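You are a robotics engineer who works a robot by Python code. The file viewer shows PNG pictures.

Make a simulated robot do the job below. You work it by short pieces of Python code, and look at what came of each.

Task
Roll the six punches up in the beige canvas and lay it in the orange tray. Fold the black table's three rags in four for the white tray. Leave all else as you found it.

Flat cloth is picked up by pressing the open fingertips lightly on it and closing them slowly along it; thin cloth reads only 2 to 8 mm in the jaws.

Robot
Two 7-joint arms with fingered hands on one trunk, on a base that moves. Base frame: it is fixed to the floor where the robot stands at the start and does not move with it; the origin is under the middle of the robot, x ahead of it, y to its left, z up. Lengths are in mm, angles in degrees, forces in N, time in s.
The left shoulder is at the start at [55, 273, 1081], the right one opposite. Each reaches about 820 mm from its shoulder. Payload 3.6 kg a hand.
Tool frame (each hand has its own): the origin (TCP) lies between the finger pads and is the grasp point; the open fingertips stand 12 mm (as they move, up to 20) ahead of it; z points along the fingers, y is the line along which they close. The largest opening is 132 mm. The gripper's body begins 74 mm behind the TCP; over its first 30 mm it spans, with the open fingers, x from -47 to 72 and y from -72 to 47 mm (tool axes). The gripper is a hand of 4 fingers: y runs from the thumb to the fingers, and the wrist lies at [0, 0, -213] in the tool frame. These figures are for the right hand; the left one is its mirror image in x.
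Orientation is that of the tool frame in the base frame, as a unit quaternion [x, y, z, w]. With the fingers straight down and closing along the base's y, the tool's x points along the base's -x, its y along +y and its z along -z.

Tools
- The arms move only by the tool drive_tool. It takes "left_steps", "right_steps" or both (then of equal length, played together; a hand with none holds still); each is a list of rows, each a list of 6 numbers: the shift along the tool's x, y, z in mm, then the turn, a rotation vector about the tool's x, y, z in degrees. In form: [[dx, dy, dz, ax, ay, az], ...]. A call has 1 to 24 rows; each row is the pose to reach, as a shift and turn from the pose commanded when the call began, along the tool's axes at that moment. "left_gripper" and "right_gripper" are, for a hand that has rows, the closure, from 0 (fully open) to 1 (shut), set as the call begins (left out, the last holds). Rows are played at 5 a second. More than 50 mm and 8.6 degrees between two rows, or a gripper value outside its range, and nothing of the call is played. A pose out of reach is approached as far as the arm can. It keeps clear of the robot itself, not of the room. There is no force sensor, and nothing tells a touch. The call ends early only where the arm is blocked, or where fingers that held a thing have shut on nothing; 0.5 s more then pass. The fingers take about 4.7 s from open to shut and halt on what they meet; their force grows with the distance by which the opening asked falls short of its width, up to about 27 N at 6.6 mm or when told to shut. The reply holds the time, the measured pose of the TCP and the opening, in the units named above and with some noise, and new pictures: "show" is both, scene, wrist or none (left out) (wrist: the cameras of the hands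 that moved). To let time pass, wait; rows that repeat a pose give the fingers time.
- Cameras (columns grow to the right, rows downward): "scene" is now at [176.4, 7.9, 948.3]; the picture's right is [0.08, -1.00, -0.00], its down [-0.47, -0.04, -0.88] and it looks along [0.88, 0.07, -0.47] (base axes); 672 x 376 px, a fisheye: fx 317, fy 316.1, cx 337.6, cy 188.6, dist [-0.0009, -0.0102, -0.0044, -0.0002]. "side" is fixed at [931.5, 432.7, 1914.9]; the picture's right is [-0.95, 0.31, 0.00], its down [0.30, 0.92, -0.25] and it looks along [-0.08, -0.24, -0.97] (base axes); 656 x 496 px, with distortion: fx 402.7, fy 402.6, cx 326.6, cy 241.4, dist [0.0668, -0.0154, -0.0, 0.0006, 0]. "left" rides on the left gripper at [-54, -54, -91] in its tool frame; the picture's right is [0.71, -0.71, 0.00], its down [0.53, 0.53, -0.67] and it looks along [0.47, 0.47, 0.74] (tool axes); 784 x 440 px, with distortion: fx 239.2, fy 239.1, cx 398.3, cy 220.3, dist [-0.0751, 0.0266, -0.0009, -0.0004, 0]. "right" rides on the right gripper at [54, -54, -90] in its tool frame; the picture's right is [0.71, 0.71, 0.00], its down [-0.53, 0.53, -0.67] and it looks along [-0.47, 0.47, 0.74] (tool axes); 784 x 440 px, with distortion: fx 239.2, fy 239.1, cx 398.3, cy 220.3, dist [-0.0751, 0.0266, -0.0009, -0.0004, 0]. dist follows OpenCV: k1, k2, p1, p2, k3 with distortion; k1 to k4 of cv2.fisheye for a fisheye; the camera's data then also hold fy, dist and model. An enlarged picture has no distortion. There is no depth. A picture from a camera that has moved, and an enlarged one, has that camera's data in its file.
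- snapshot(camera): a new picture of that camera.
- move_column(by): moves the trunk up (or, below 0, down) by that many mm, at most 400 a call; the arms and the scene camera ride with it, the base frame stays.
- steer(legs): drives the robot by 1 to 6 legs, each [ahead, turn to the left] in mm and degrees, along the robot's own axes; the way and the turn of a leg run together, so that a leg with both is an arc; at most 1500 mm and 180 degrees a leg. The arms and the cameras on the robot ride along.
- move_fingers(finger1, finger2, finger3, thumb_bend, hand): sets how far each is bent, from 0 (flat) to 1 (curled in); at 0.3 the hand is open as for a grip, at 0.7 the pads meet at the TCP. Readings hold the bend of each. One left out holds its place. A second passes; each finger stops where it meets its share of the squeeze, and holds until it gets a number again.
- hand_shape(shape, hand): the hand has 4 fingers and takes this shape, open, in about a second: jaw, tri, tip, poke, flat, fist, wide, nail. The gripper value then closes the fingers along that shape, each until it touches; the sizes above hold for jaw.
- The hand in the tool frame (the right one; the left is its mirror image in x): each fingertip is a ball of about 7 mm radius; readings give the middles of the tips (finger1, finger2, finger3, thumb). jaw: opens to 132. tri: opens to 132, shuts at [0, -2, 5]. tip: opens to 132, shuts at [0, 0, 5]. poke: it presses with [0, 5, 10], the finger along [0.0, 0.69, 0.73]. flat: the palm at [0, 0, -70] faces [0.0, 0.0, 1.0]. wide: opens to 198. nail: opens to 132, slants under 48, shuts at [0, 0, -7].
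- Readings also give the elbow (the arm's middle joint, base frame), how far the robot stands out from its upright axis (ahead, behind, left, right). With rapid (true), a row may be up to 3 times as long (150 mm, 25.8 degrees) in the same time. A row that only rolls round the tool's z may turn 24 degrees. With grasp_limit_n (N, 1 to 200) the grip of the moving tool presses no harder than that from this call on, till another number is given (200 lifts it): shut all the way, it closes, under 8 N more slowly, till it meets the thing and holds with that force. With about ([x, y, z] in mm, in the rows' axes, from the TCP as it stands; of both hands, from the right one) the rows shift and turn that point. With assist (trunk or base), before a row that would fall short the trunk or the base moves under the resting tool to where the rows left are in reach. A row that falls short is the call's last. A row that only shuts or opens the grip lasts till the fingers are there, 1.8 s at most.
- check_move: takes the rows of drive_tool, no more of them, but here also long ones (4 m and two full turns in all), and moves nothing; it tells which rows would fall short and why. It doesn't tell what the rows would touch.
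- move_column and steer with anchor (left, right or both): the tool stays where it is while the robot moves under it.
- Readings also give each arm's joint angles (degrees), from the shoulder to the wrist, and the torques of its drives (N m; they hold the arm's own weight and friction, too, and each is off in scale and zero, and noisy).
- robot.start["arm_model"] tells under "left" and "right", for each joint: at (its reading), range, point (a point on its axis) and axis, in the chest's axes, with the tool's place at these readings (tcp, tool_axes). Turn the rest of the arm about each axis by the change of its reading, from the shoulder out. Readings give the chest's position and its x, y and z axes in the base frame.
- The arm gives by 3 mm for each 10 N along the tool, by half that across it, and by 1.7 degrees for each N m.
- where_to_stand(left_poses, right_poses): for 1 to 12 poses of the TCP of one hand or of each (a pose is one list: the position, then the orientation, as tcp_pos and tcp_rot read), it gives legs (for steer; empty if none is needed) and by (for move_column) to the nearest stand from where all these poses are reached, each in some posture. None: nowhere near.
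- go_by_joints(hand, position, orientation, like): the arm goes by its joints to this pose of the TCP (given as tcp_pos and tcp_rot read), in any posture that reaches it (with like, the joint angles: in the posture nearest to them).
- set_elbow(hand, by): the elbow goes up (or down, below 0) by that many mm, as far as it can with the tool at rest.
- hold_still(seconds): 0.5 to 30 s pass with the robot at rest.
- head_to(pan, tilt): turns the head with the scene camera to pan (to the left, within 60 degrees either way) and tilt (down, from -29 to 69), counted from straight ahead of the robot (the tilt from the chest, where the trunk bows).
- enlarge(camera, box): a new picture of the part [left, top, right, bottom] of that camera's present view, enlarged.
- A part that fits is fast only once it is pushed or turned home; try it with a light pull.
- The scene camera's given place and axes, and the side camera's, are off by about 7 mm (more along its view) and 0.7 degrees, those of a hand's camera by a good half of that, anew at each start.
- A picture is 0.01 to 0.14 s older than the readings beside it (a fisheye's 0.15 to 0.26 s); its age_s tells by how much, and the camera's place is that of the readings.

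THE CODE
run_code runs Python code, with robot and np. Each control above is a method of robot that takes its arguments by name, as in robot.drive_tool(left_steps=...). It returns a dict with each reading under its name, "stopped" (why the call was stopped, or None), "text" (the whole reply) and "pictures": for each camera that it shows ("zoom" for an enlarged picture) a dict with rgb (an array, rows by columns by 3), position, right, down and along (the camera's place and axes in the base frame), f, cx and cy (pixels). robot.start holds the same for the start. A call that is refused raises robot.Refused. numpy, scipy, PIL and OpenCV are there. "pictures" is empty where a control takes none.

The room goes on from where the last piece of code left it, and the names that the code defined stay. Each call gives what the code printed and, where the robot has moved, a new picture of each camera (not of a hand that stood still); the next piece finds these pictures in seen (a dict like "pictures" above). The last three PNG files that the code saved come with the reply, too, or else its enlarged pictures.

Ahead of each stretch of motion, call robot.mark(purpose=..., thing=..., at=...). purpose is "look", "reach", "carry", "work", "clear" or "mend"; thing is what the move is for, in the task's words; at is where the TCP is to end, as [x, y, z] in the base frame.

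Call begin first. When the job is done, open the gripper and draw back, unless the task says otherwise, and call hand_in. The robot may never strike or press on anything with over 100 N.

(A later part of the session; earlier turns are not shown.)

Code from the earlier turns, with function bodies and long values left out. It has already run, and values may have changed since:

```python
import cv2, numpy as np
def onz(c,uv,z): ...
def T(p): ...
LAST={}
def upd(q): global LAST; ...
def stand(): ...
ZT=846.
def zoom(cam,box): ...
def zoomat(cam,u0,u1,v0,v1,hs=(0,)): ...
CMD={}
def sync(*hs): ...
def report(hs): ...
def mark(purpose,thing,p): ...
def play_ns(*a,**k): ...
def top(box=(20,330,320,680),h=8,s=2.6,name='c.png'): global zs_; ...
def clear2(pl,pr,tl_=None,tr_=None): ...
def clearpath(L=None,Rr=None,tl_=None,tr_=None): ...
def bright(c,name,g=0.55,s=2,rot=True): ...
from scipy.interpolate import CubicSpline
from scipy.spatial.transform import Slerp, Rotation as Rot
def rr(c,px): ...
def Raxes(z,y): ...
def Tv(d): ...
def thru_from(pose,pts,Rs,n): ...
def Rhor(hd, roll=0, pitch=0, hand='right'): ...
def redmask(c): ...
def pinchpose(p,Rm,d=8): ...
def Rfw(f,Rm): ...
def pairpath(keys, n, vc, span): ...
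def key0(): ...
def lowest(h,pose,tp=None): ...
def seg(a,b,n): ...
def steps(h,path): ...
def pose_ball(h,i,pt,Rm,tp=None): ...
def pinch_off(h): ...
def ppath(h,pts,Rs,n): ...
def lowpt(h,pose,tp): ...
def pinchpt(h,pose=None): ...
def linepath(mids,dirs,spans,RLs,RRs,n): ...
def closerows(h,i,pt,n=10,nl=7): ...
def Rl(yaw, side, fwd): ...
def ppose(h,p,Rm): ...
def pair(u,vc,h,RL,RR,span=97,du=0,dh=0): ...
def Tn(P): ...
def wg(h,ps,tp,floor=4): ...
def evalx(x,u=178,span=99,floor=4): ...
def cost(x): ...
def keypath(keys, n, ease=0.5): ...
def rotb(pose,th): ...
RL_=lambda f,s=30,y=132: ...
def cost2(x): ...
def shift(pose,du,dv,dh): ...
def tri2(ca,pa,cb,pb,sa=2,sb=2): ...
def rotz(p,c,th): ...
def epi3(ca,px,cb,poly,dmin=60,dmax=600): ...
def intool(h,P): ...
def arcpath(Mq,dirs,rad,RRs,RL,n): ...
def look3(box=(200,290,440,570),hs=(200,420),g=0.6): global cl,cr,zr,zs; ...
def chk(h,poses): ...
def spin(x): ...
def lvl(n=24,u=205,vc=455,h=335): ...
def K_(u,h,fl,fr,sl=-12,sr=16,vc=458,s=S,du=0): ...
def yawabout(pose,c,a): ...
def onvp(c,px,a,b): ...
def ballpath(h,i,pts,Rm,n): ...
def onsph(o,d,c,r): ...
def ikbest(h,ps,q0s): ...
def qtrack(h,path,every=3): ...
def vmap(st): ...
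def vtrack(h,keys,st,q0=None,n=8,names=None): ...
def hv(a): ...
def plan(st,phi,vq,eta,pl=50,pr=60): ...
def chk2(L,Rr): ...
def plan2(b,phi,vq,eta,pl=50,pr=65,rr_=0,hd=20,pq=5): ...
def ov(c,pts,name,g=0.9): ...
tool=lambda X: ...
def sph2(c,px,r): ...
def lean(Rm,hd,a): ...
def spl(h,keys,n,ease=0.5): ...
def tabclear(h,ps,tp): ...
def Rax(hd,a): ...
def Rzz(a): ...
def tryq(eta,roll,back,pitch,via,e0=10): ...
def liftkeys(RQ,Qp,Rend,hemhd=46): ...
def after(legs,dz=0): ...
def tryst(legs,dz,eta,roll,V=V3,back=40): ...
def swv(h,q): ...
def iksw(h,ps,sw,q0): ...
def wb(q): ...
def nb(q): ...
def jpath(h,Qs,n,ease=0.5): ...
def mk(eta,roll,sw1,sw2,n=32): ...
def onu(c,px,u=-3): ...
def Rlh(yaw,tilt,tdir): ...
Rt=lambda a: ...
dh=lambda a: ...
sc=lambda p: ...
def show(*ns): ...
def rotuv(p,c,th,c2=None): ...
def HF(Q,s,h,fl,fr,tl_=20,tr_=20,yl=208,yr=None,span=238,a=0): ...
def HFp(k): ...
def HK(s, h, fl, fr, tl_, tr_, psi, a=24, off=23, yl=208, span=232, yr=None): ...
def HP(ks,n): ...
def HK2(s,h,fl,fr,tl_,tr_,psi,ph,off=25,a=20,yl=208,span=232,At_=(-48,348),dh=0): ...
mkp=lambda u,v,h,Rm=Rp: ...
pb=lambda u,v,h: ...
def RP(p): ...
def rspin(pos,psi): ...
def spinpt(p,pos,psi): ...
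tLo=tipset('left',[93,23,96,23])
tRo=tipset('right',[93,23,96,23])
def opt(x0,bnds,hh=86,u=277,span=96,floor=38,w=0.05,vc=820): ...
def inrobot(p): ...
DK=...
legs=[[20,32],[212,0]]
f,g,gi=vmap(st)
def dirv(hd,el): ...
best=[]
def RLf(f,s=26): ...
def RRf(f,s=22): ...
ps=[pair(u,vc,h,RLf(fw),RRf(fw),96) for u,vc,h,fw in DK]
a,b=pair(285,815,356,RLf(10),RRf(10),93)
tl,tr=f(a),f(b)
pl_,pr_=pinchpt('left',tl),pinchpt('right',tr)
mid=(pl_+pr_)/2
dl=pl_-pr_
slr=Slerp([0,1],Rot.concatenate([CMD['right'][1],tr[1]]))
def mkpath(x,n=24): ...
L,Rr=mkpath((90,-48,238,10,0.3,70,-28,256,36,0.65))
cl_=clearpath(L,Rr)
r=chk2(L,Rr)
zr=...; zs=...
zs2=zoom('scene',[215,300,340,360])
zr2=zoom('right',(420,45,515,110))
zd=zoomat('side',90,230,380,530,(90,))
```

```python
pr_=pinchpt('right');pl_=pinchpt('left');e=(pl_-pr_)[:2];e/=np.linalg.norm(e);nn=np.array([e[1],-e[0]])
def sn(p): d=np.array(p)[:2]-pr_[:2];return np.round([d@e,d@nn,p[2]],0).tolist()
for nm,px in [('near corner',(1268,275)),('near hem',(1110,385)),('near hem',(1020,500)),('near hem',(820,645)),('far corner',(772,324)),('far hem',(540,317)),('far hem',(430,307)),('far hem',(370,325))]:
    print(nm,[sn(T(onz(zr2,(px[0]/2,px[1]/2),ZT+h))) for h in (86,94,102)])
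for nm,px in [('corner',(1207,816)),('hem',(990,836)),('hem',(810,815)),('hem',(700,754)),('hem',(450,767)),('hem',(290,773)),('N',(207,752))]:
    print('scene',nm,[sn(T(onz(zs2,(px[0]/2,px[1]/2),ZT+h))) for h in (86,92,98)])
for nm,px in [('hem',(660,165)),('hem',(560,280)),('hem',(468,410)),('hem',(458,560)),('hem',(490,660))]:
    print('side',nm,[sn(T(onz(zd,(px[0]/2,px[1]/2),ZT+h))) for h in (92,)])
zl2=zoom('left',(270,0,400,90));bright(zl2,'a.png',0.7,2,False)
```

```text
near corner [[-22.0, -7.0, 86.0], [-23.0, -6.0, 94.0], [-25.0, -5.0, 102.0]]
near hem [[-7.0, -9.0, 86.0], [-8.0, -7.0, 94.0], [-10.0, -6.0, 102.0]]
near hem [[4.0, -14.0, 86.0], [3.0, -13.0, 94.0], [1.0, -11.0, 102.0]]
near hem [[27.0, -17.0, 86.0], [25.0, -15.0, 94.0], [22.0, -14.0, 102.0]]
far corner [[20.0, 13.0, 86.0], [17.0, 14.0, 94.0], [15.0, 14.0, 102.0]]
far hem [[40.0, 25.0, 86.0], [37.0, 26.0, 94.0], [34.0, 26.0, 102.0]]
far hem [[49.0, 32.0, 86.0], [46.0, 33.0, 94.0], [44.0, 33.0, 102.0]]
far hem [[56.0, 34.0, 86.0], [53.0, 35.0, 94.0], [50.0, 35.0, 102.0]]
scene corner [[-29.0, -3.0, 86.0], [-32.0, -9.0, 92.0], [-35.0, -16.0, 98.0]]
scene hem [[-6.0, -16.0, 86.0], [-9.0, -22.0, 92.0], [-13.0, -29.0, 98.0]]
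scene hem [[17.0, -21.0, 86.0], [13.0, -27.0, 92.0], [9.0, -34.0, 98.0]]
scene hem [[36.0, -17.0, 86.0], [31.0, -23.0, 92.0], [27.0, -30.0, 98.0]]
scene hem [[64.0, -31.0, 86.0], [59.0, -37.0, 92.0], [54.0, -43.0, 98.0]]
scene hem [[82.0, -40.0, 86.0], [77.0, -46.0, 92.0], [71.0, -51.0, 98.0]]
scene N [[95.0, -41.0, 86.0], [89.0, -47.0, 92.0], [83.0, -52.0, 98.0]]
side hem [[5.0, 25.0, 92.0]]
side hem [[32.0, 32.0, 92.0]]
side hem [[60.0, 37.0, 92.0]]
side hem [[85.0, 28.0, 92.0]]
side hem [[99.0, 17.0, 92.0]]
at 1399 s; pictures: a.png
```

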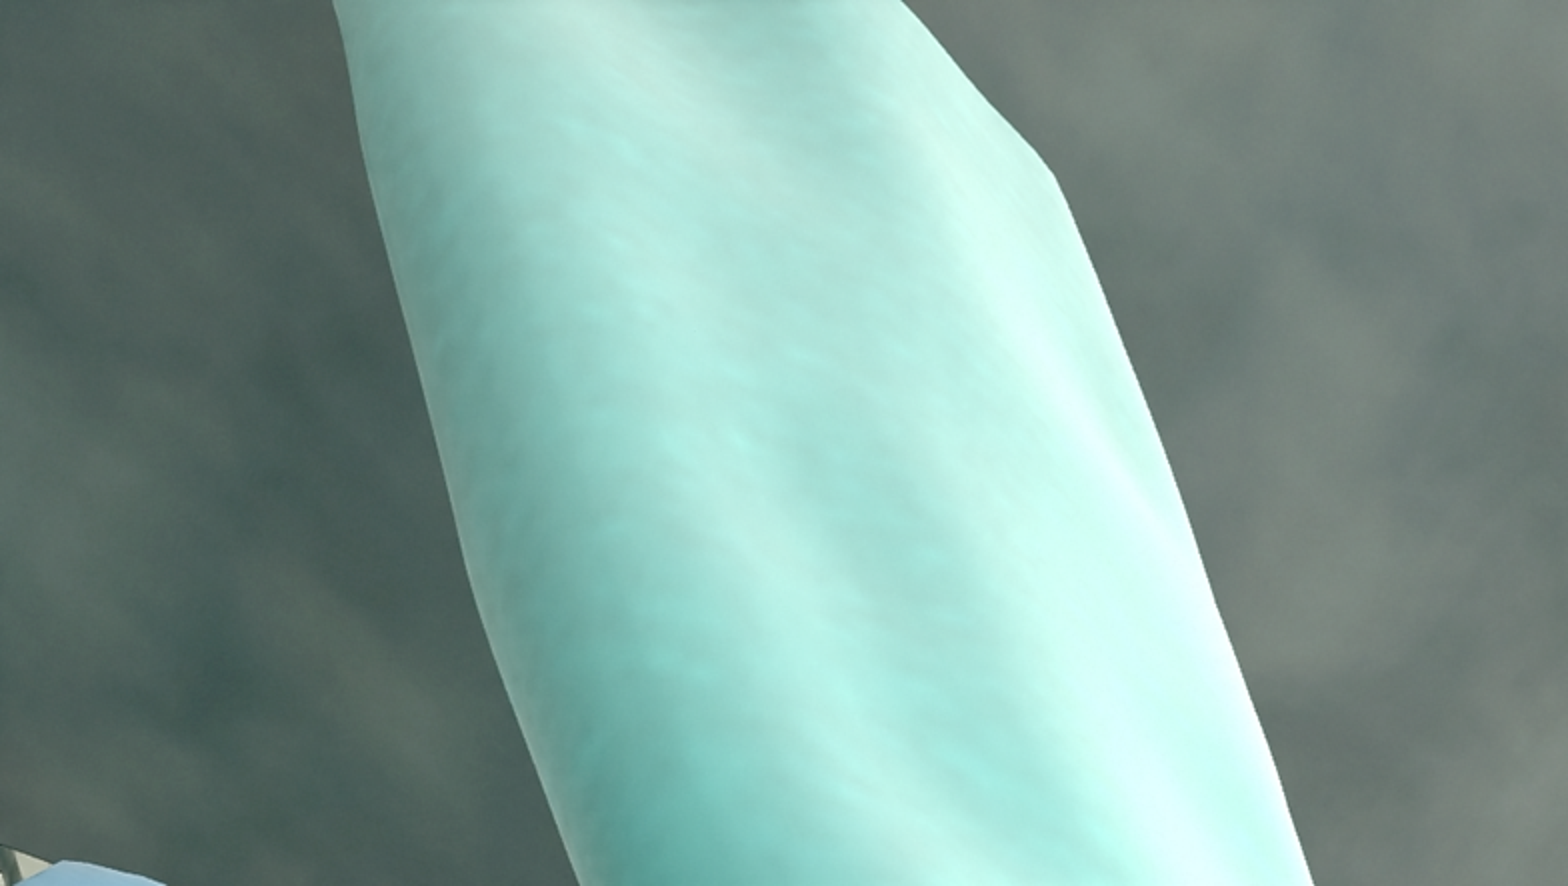

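```python
st=after(legs);f,g,gi=vmap(st)
mark('carry','teal rag',gi(CMD['right'])[0])
q=upd(robot.steer(legs=legs));print(q['stopped']);sync('left','right');print(stand());report(['left','right']);print(pinchpt('left'),pinchpt('right'))
upd(robot.head_to(pan=14,tilt=22))
zs=zoomat('scene',150,330,700,930,(0,380));bright(zs,'a.png',0.7,2,False)
zr2=zoom('right',(400,35,525,125));bright(zr2,'b.png',0.7,2,False)
zd=zoomat('side',200,400,700,920,(90,));bright(zd,'c.png',0.7,2,False)
```

```text
None
(np.float64(-167.27294459788274), np.float64(508.12780085875414), 22.200000000000003)
left tcp [288.  842.2 364.1] err [0. 0. 0.] rot err 0.0 gap 0.0 tip h [325.7 355.5 395.9 358.5] q [ 84.  44. -49.  70. -75.  93.  46.]
right tcp [288.  745.6 363.7] err [0. 0. 0.] rot err 0.0 gap 0.0 tip h [333.6 354.9 386.8 358.8] q [101.  27. -68.  80.  89. -78. -92.]
[289.6 839.2 357. ] [289.8 748.6 356.8]
at 1405 s; pictures: scene, right, left, side, a.png, b.png, c.png
```

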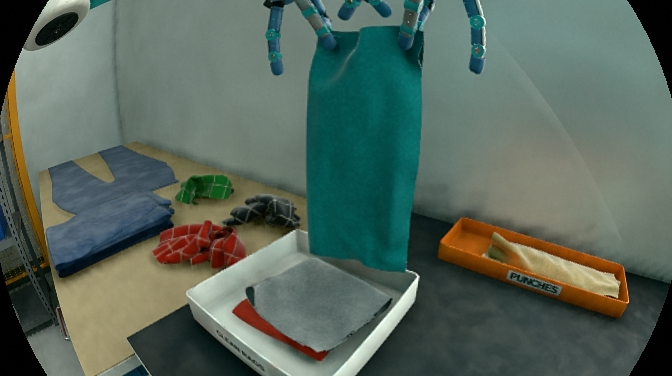

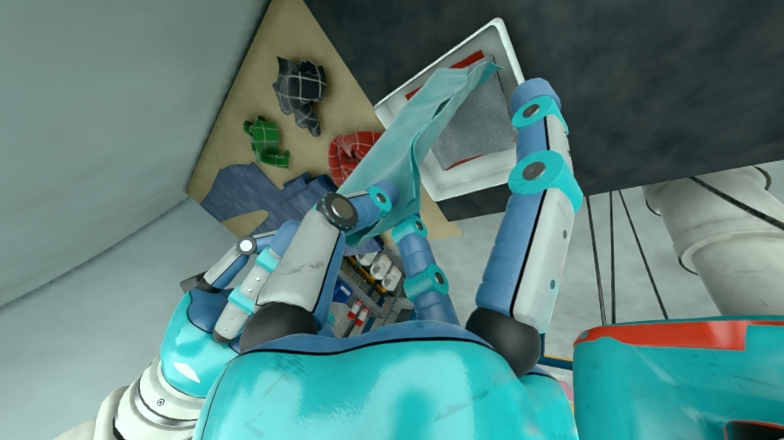

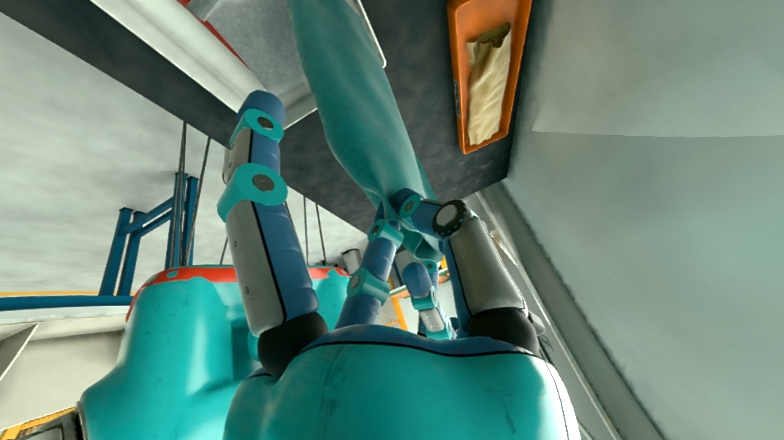

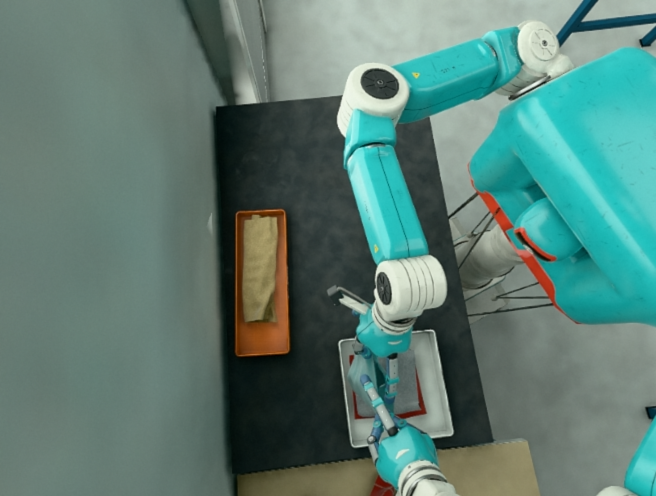

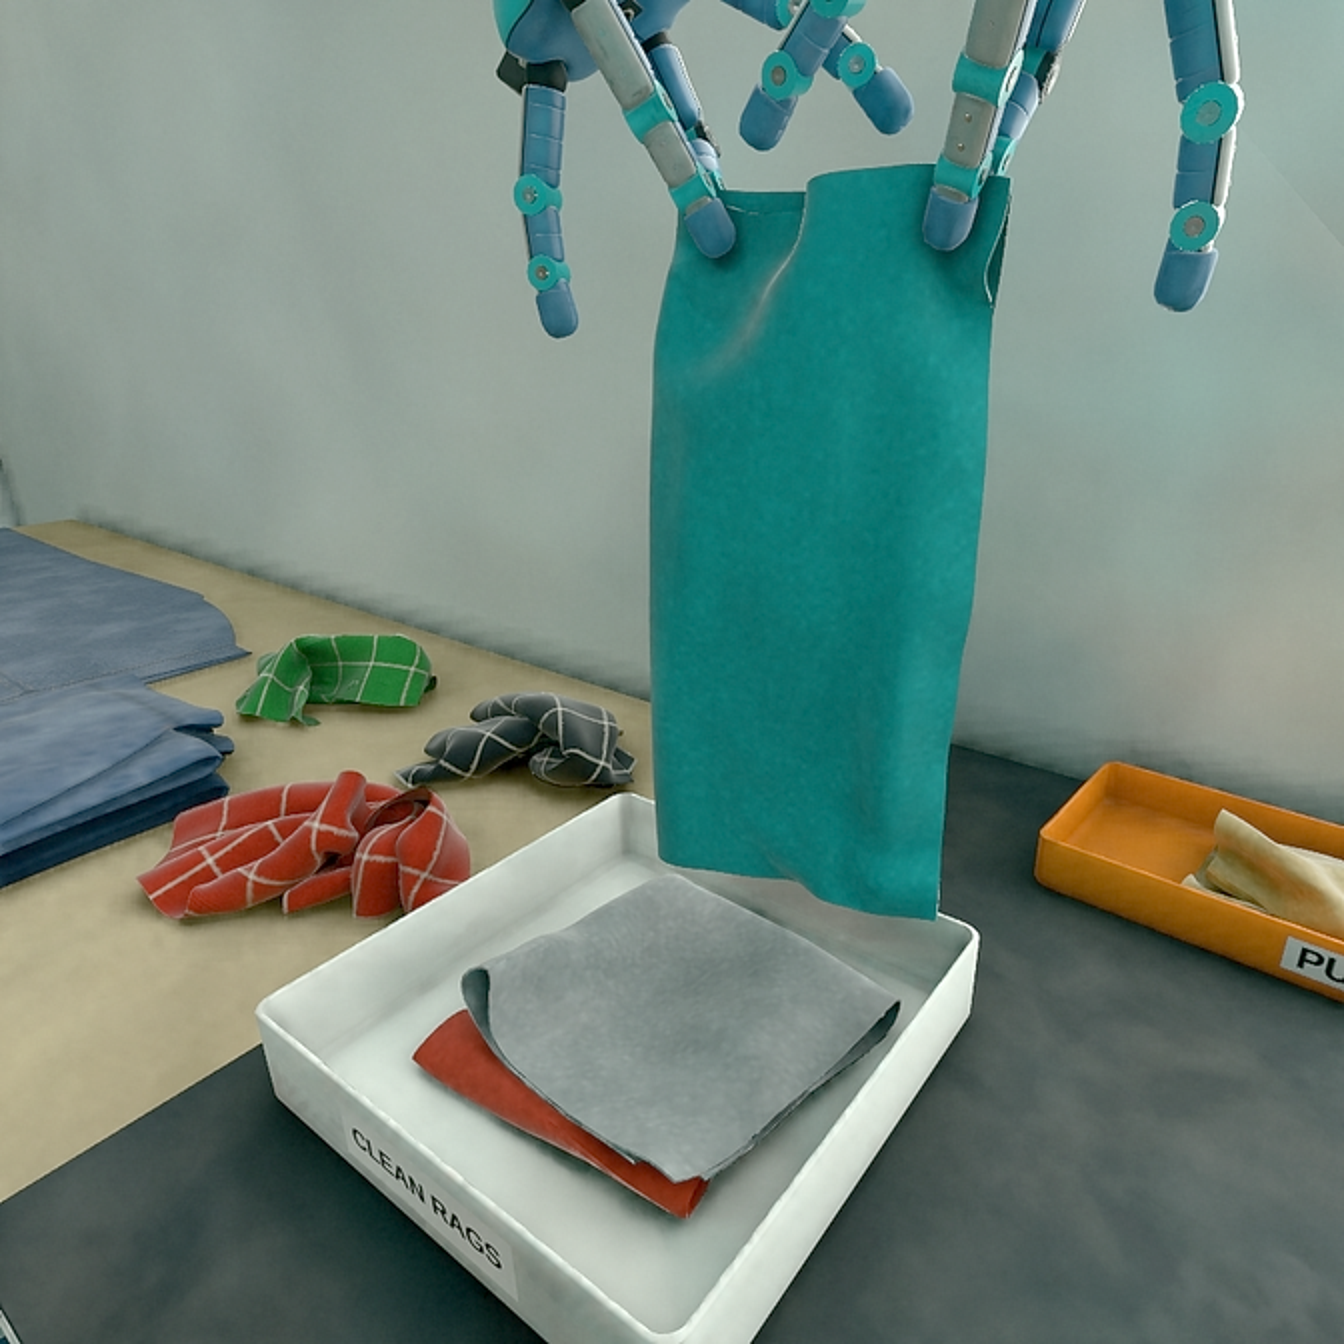

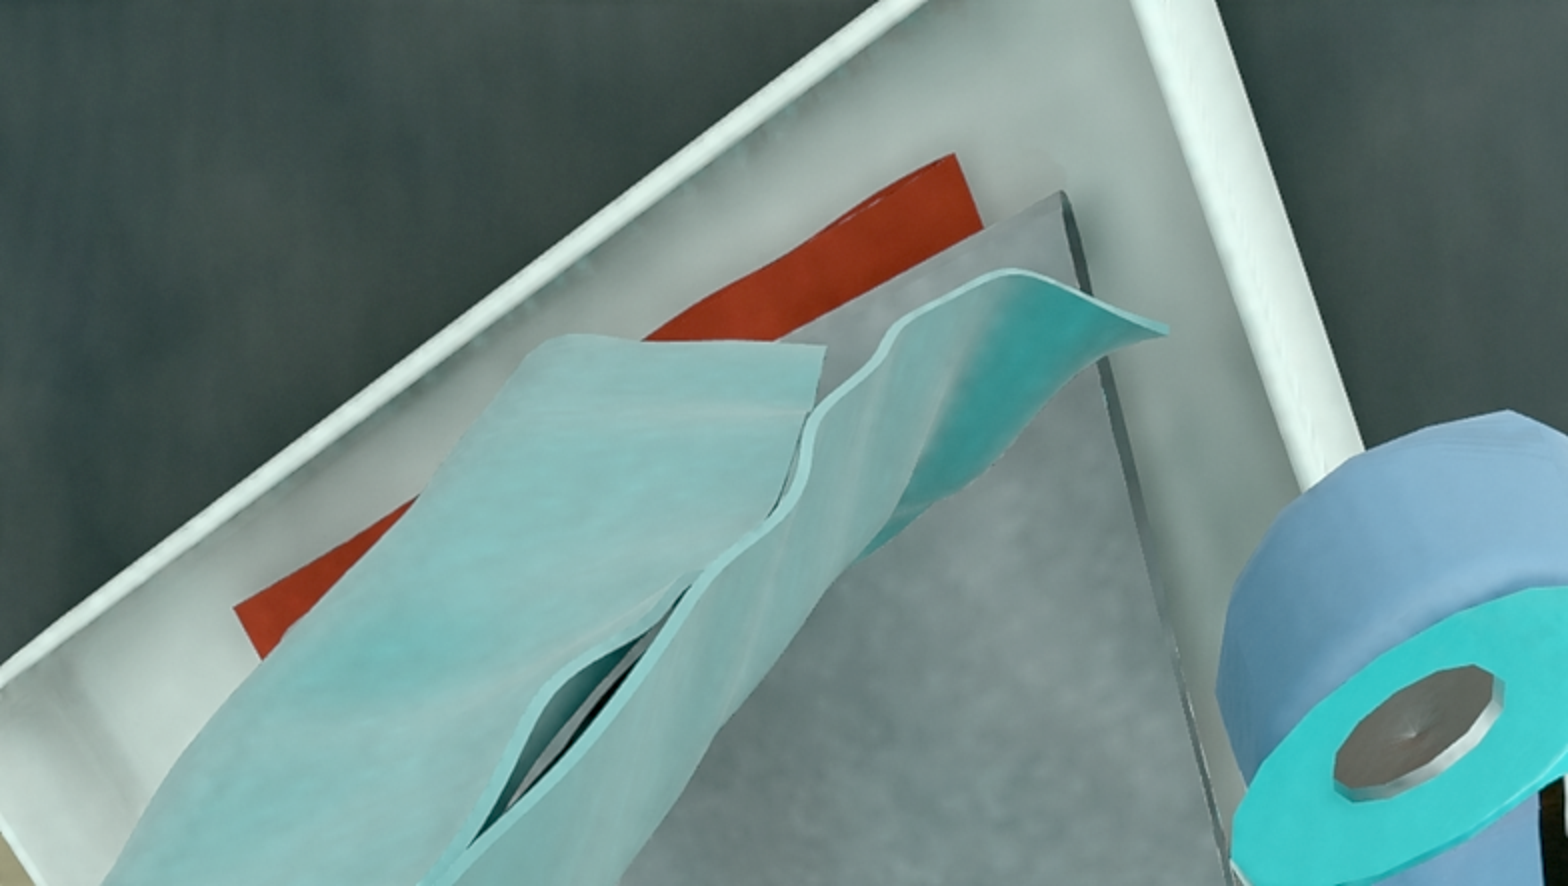

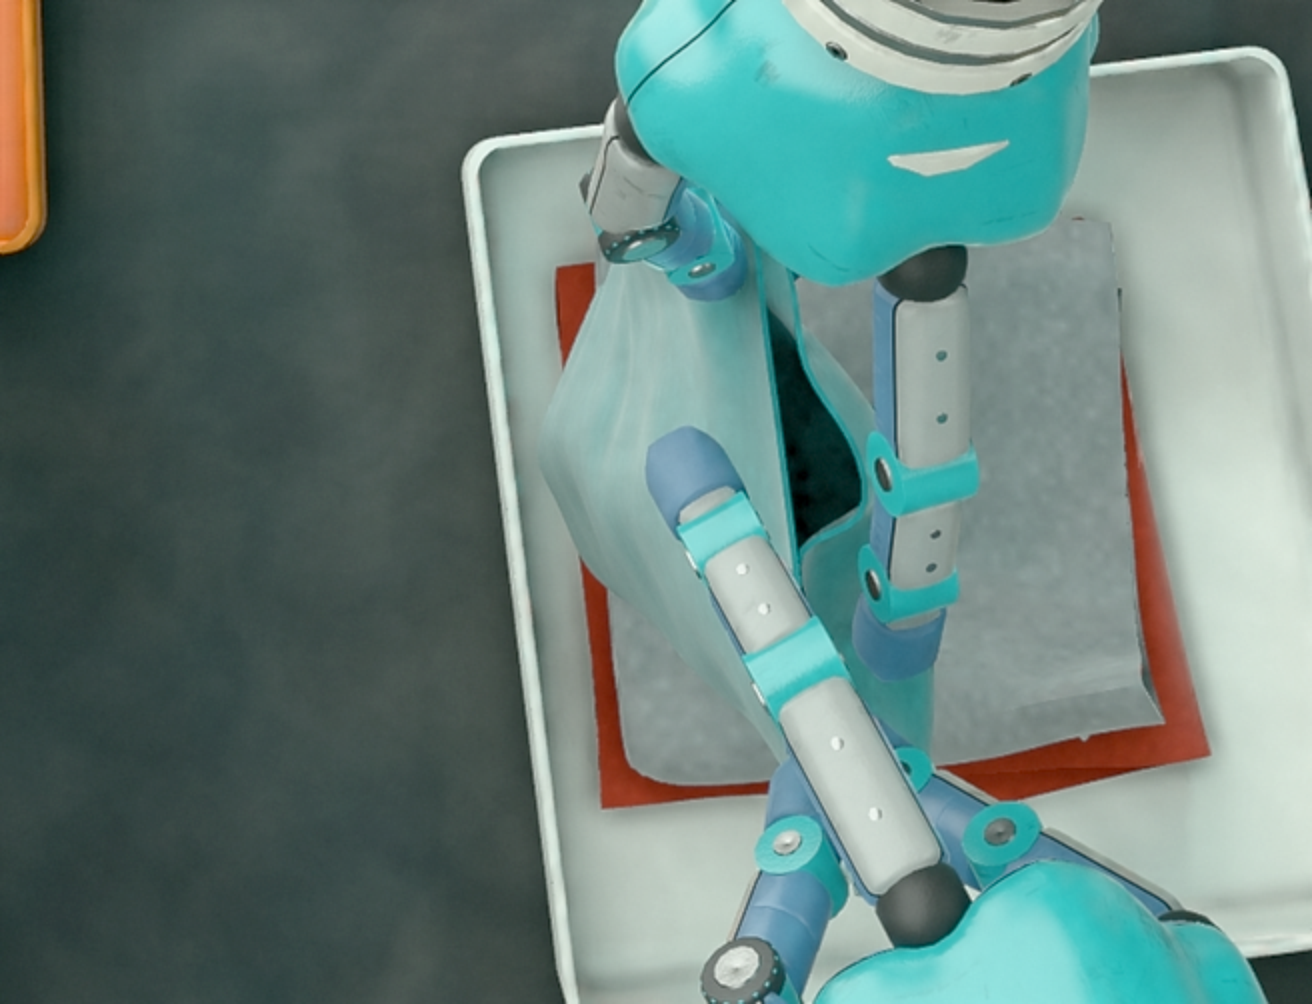

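```python
def keypath2(keys,n,ease=0.5):
    # keys: (u,vc,h,span,du,dh,RL,RR)
    a,b=pinchpt('left'),pinchpt('right'); m=(a+b)/2
    K=np.array([(m[0],m[1],m[2],np.linalg.norm(a-b),a[0]-b[0],a[2]-b[2])]+[tuple(k[:6]) for k in keys],float)
    d=np.r_[0,np.cumsum(np.linalg.norm(np.diff(K[:,:3],axis=0),axis=1)+8)]; t=d/d[-1]
    from scipy.interpolate import PchipInterpolator as P_
    c3=CubicSpline(t,K[:,[0,2]],bc_type='natural'); c2=P_(t,K[:,[1,3,4,5]])
    sl=Slerp(t,Rot.concatenate([CMD['left'][1]]+[k[6] for k in keys])); sr=Slerp(t,Rot.concatenate([CMD['right'][1]]+[k[7] for k in keys]))
    L=[];Rr=[]
    for x in np.linspace(0,1,n+1)[1:]:
        x=min(1,(1-ease)*x+ease*(3*x*x-2*x**3)); u,h=c3(x); vc,s,du,dh=c2(x)
        a,b=pair(u,vc,h,sl(x),sr(x),s,du,dh); L.append(a); Rr.append(b)
    return L,Rr
tLc=LAST['left_fingertips'];tRc=LAST['right_fingertips']
zr0=zr2
for dh in (0,-5,-9):
    a,b=pair(306,826,335,RLf(10),RRf(10),91,0,dh);print(dh,clear2(a,b)[0].round(1),end=' ')
L,Rr=keypath2([(306,828,335,91,0,-8,RLf(10),RRf(10))],7)
K=[(288,301),(254,286),(223,262),(184,229),(140,187),(145,162),(209,131),(263,86)]
ex=[pair(u,826,h,RLf(fw),RRf(fw),91) for (u,h),fw in zip(K,(10,10,10,10,8,4,-2,-4))]
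r=chk2(L+[x[0] for x in ex],Rr+[x[1] for x in ex]);print(r,clearpath(L,Rr))
if r.startswith('every') and min(clearpath(L,Rr))>=9:
    mark('work','teal rag',Rr[-1][0]);play_ns(L,Rr)
    zs=zoomat('scene',150,330,700,930,(0,380));bright(zs,'a.png',0.7,2,False)
    zr2=zoom('right',(400,35,525,125));bright(zr2,'b.png',0.7,2,False)
    zd=zoomat('side',200,400,700,920,(90,));bright(zd,'c.png',0.7,2,False)
```

```text
0 10.6 -5 13.1 -9 15.4 every row is in reach [11, 12, 12, 13, 13, 14, 14]
left tcp [304.8 875.5 337.6] err [ 0.4 -0.9 -0.5] rot err 0.2 gap 0.0 tip h [298.9 329.  369.7 332. ] q [ 82.  42. -50.  61. -76.  93.  38.]
right tcp [305.  779.5 345.6] err [ 0.7 -0.3 -0.3] rot err 0.2 gap 0.0 tip h [316.2 336.8 367.9 340.6] q [101.  19. -68.  66.  88. -76. -99.]
at 1407 s; pictures: scene, right, left, side, a.png, b.png, c.png
```

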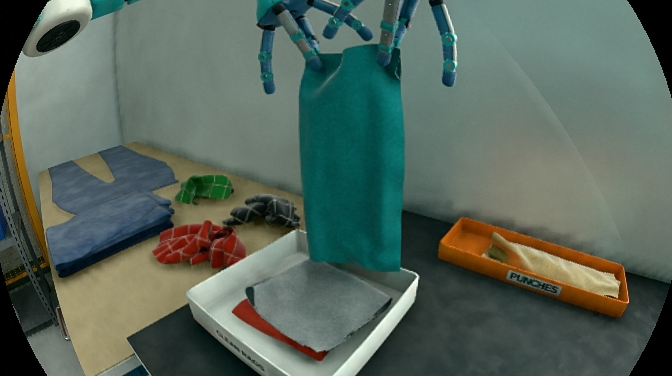

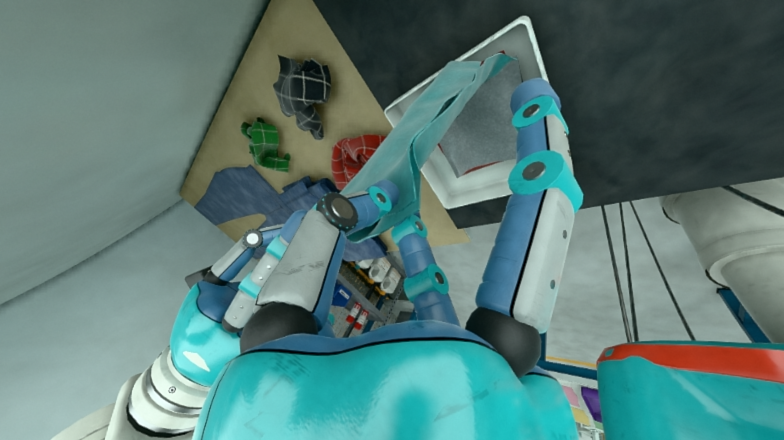

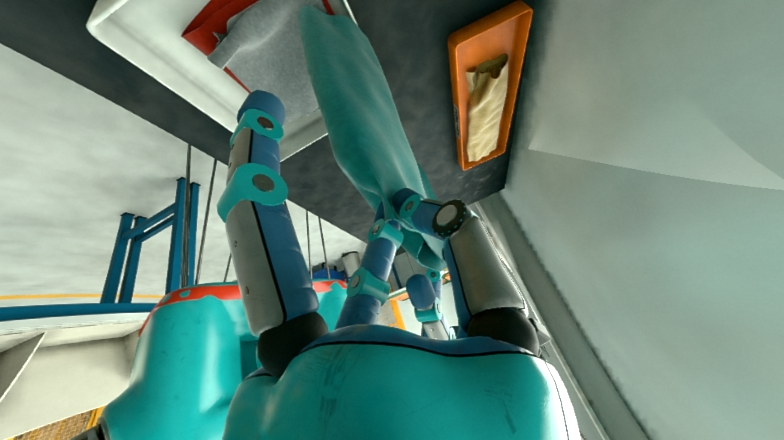

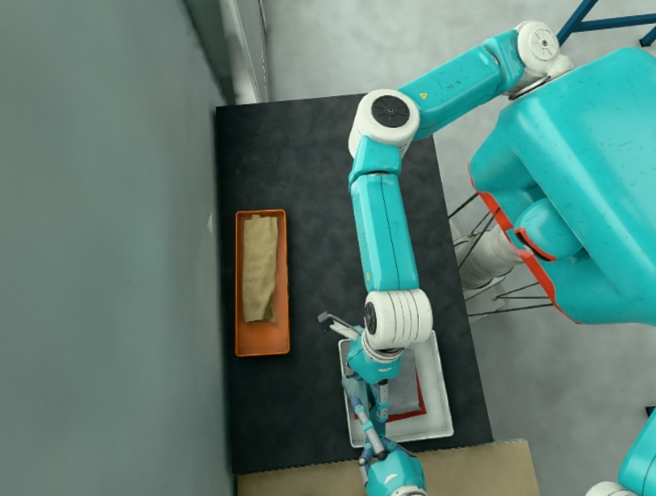

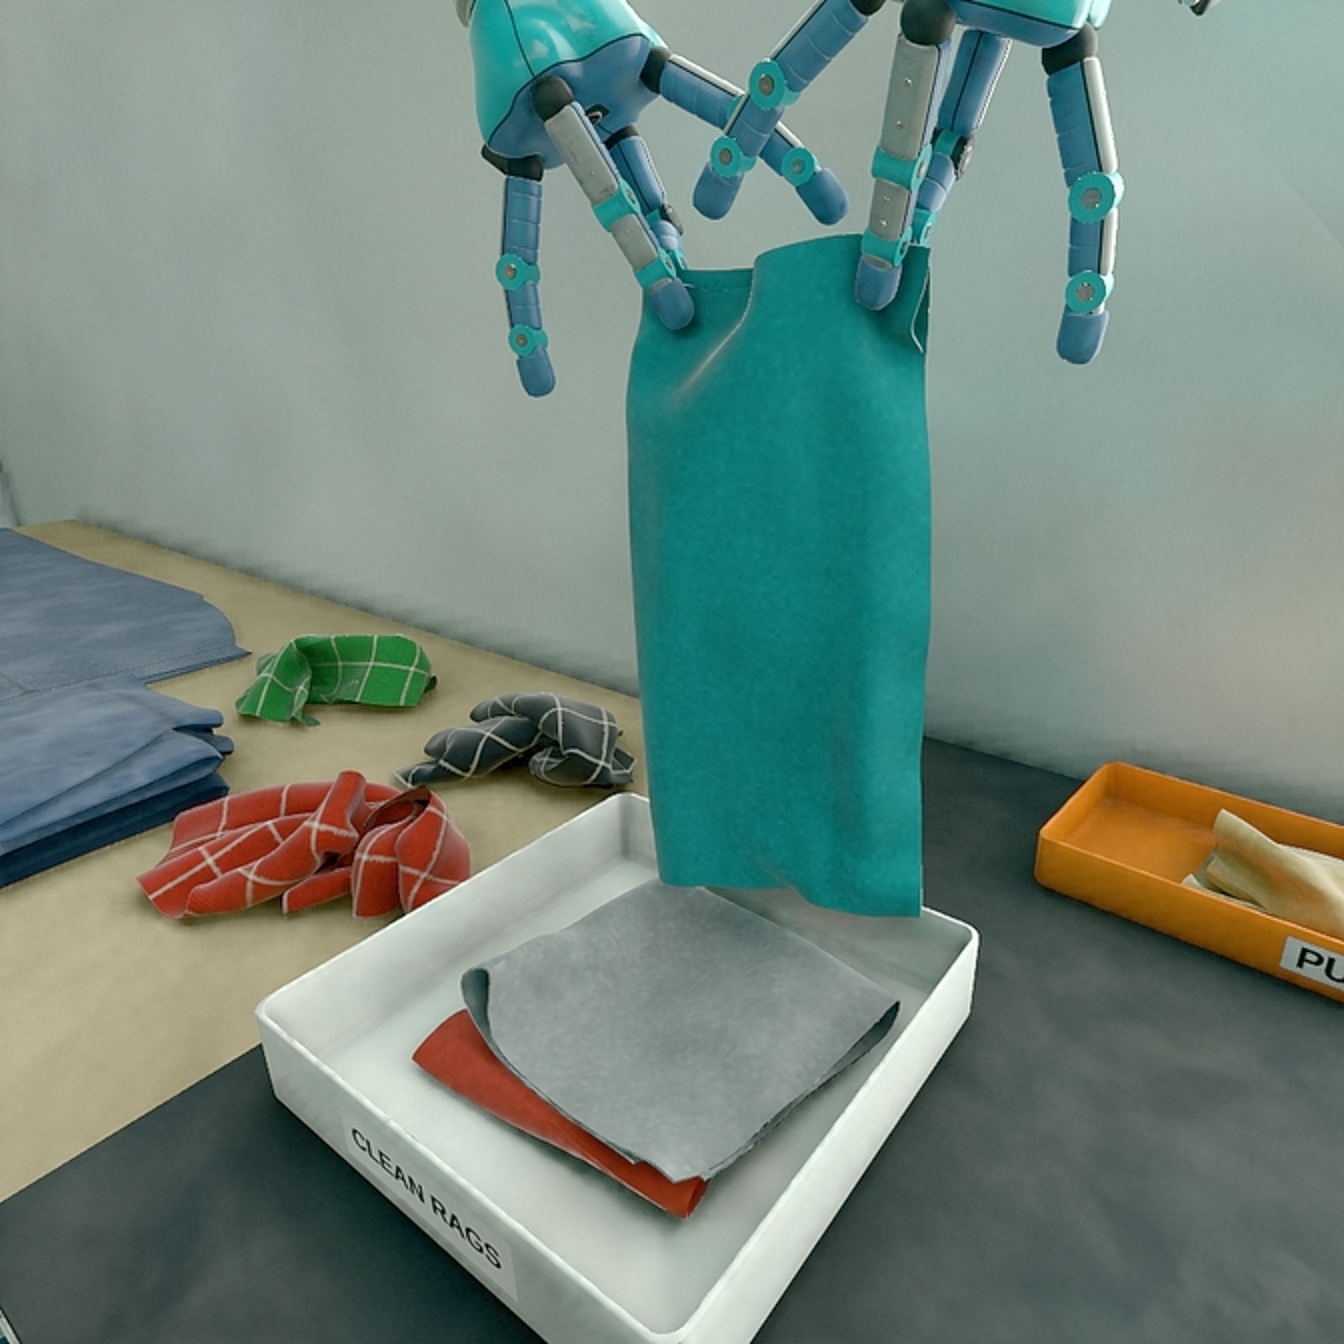

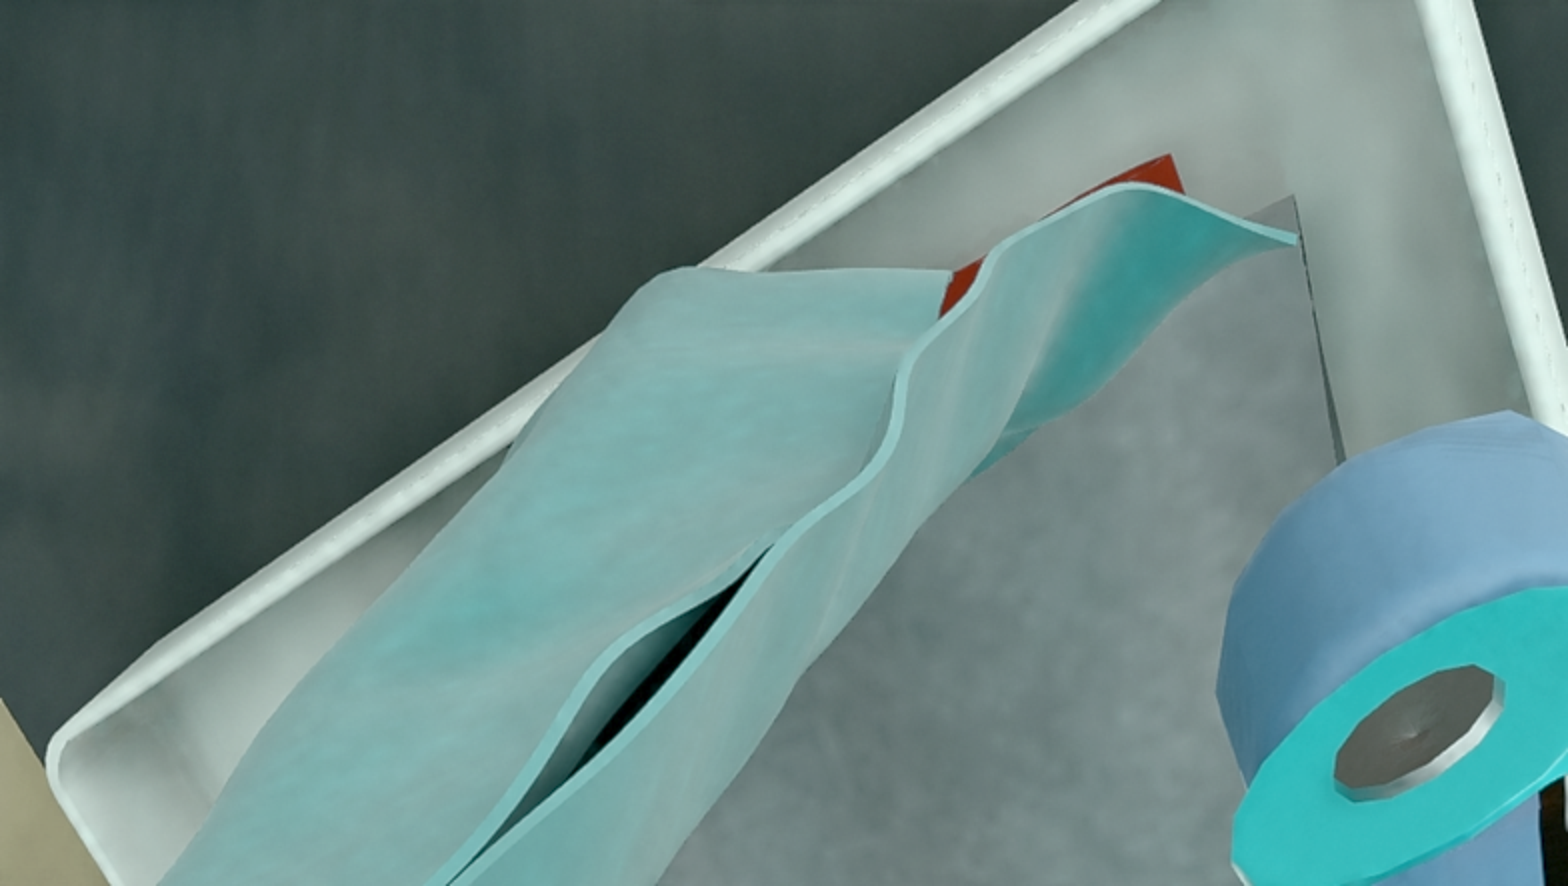

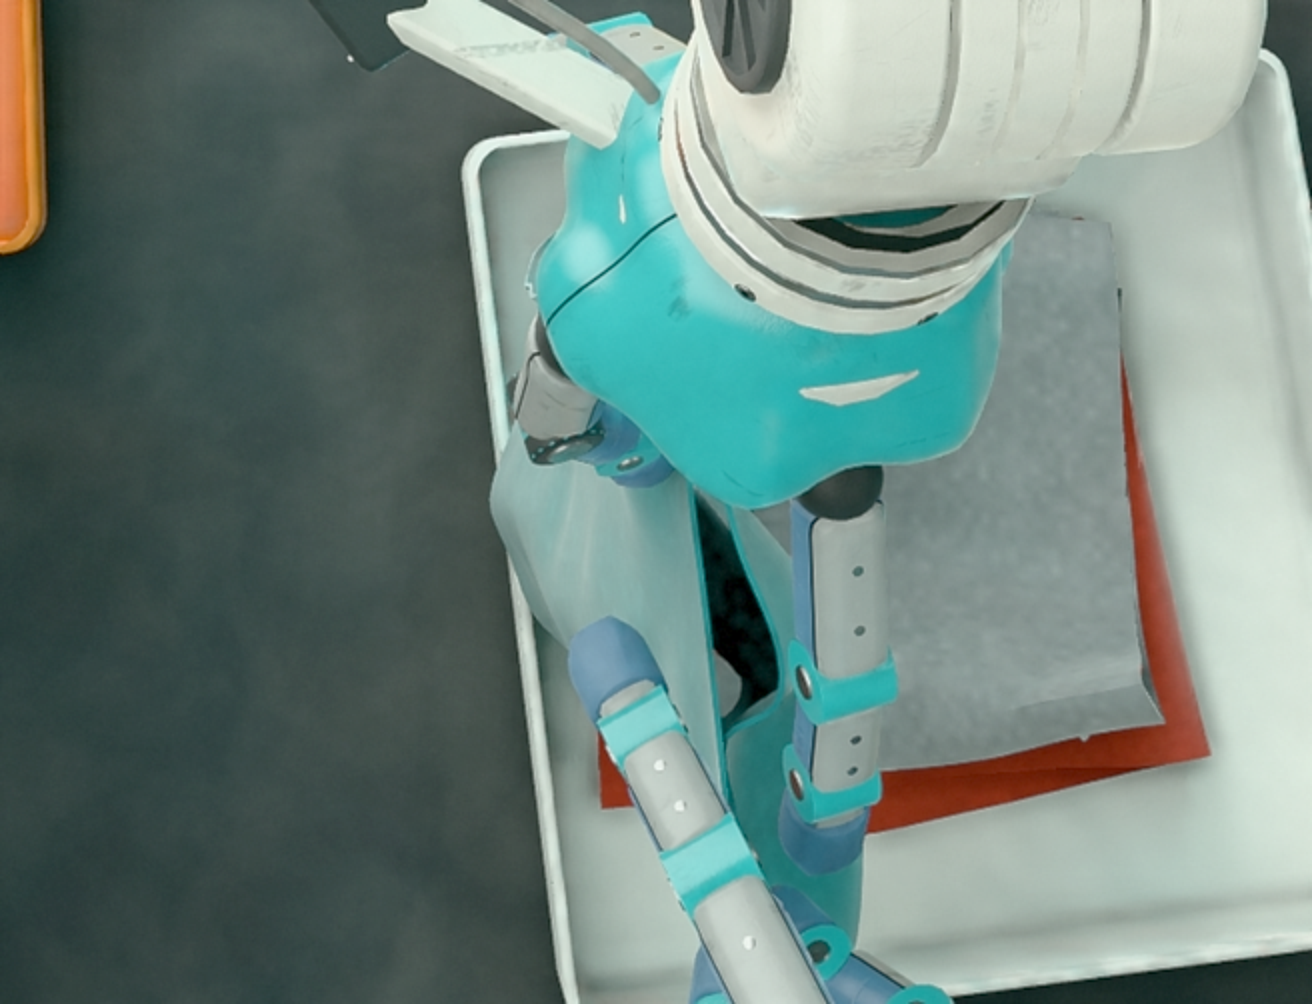

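```python
K1=[(309,824,319,-4),(300,823,303,-2),(268,822,288,-1),(234,822,264,-1),(195,822,231,-1),(152,822,188,-1)]
L,Rr=keypath2([(u,vc,h,91,0,dh,RLf(10),RRf(10)) for u,vc,h,dh in K1],30)
r=chk2(L[1::2],Rr[1::2]);print(r,min(clearpath(L,Rr)),steps('left',L))
print([((pinchpt('left',a)+pinchpt('right',b))/2).round(0).tolist() for a,b in zip(L[::3],Rr[::3])])
if r.startswith('every') and min(clearpath(L,Rr))>=9:
    play_ns(L,Rr)
    zs=zoomat('scene',120,340,720,940,(0,190));bright(zs,'a.png',0.7,2,False)
    top((80,360,690,970),40,3,'b.png')
    zr=zoom('right',(200,0,520,220));bright(zr,'c.png',0.7,2,False)
```

```text
every row is in reach 11 (np.float64(9.6), np.float64(0.0))
[[307.0, 827.0, 332.0], [309.0, 824.0, 319.0], [300.0, 823.0, 303.0], [279.0, 822.0, 292.0], [254.0, 822.0, 280.0], [232.0, 822.0, 262.0], [210.0, 822.0, 244.0], [189.0, 822.0, 226.0], [172.0, 822.0, 209.0], [159.0, 822.0, 195.0]]
left tcp [151.7 870.  194.5] err [ 1.2 -0.6 -0.1] rot err 0.4 gap 0.0 tip h [155.7 185.9 226.7 188.9] q [ 53.  64. -49. 108. -81.  74.  49.]
right tcp [150.1 773.4 196.1] err [-0.3 -0.3  0.7] rot err 0.1 gap 0.0 tip h [166.6 187.3 218.5 191.1] q [ 92.  13. -80.  95.  68. -70. -64.]
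at 1414 s; pictures: scene, right, left, side, a.png, b.png, c.png
```

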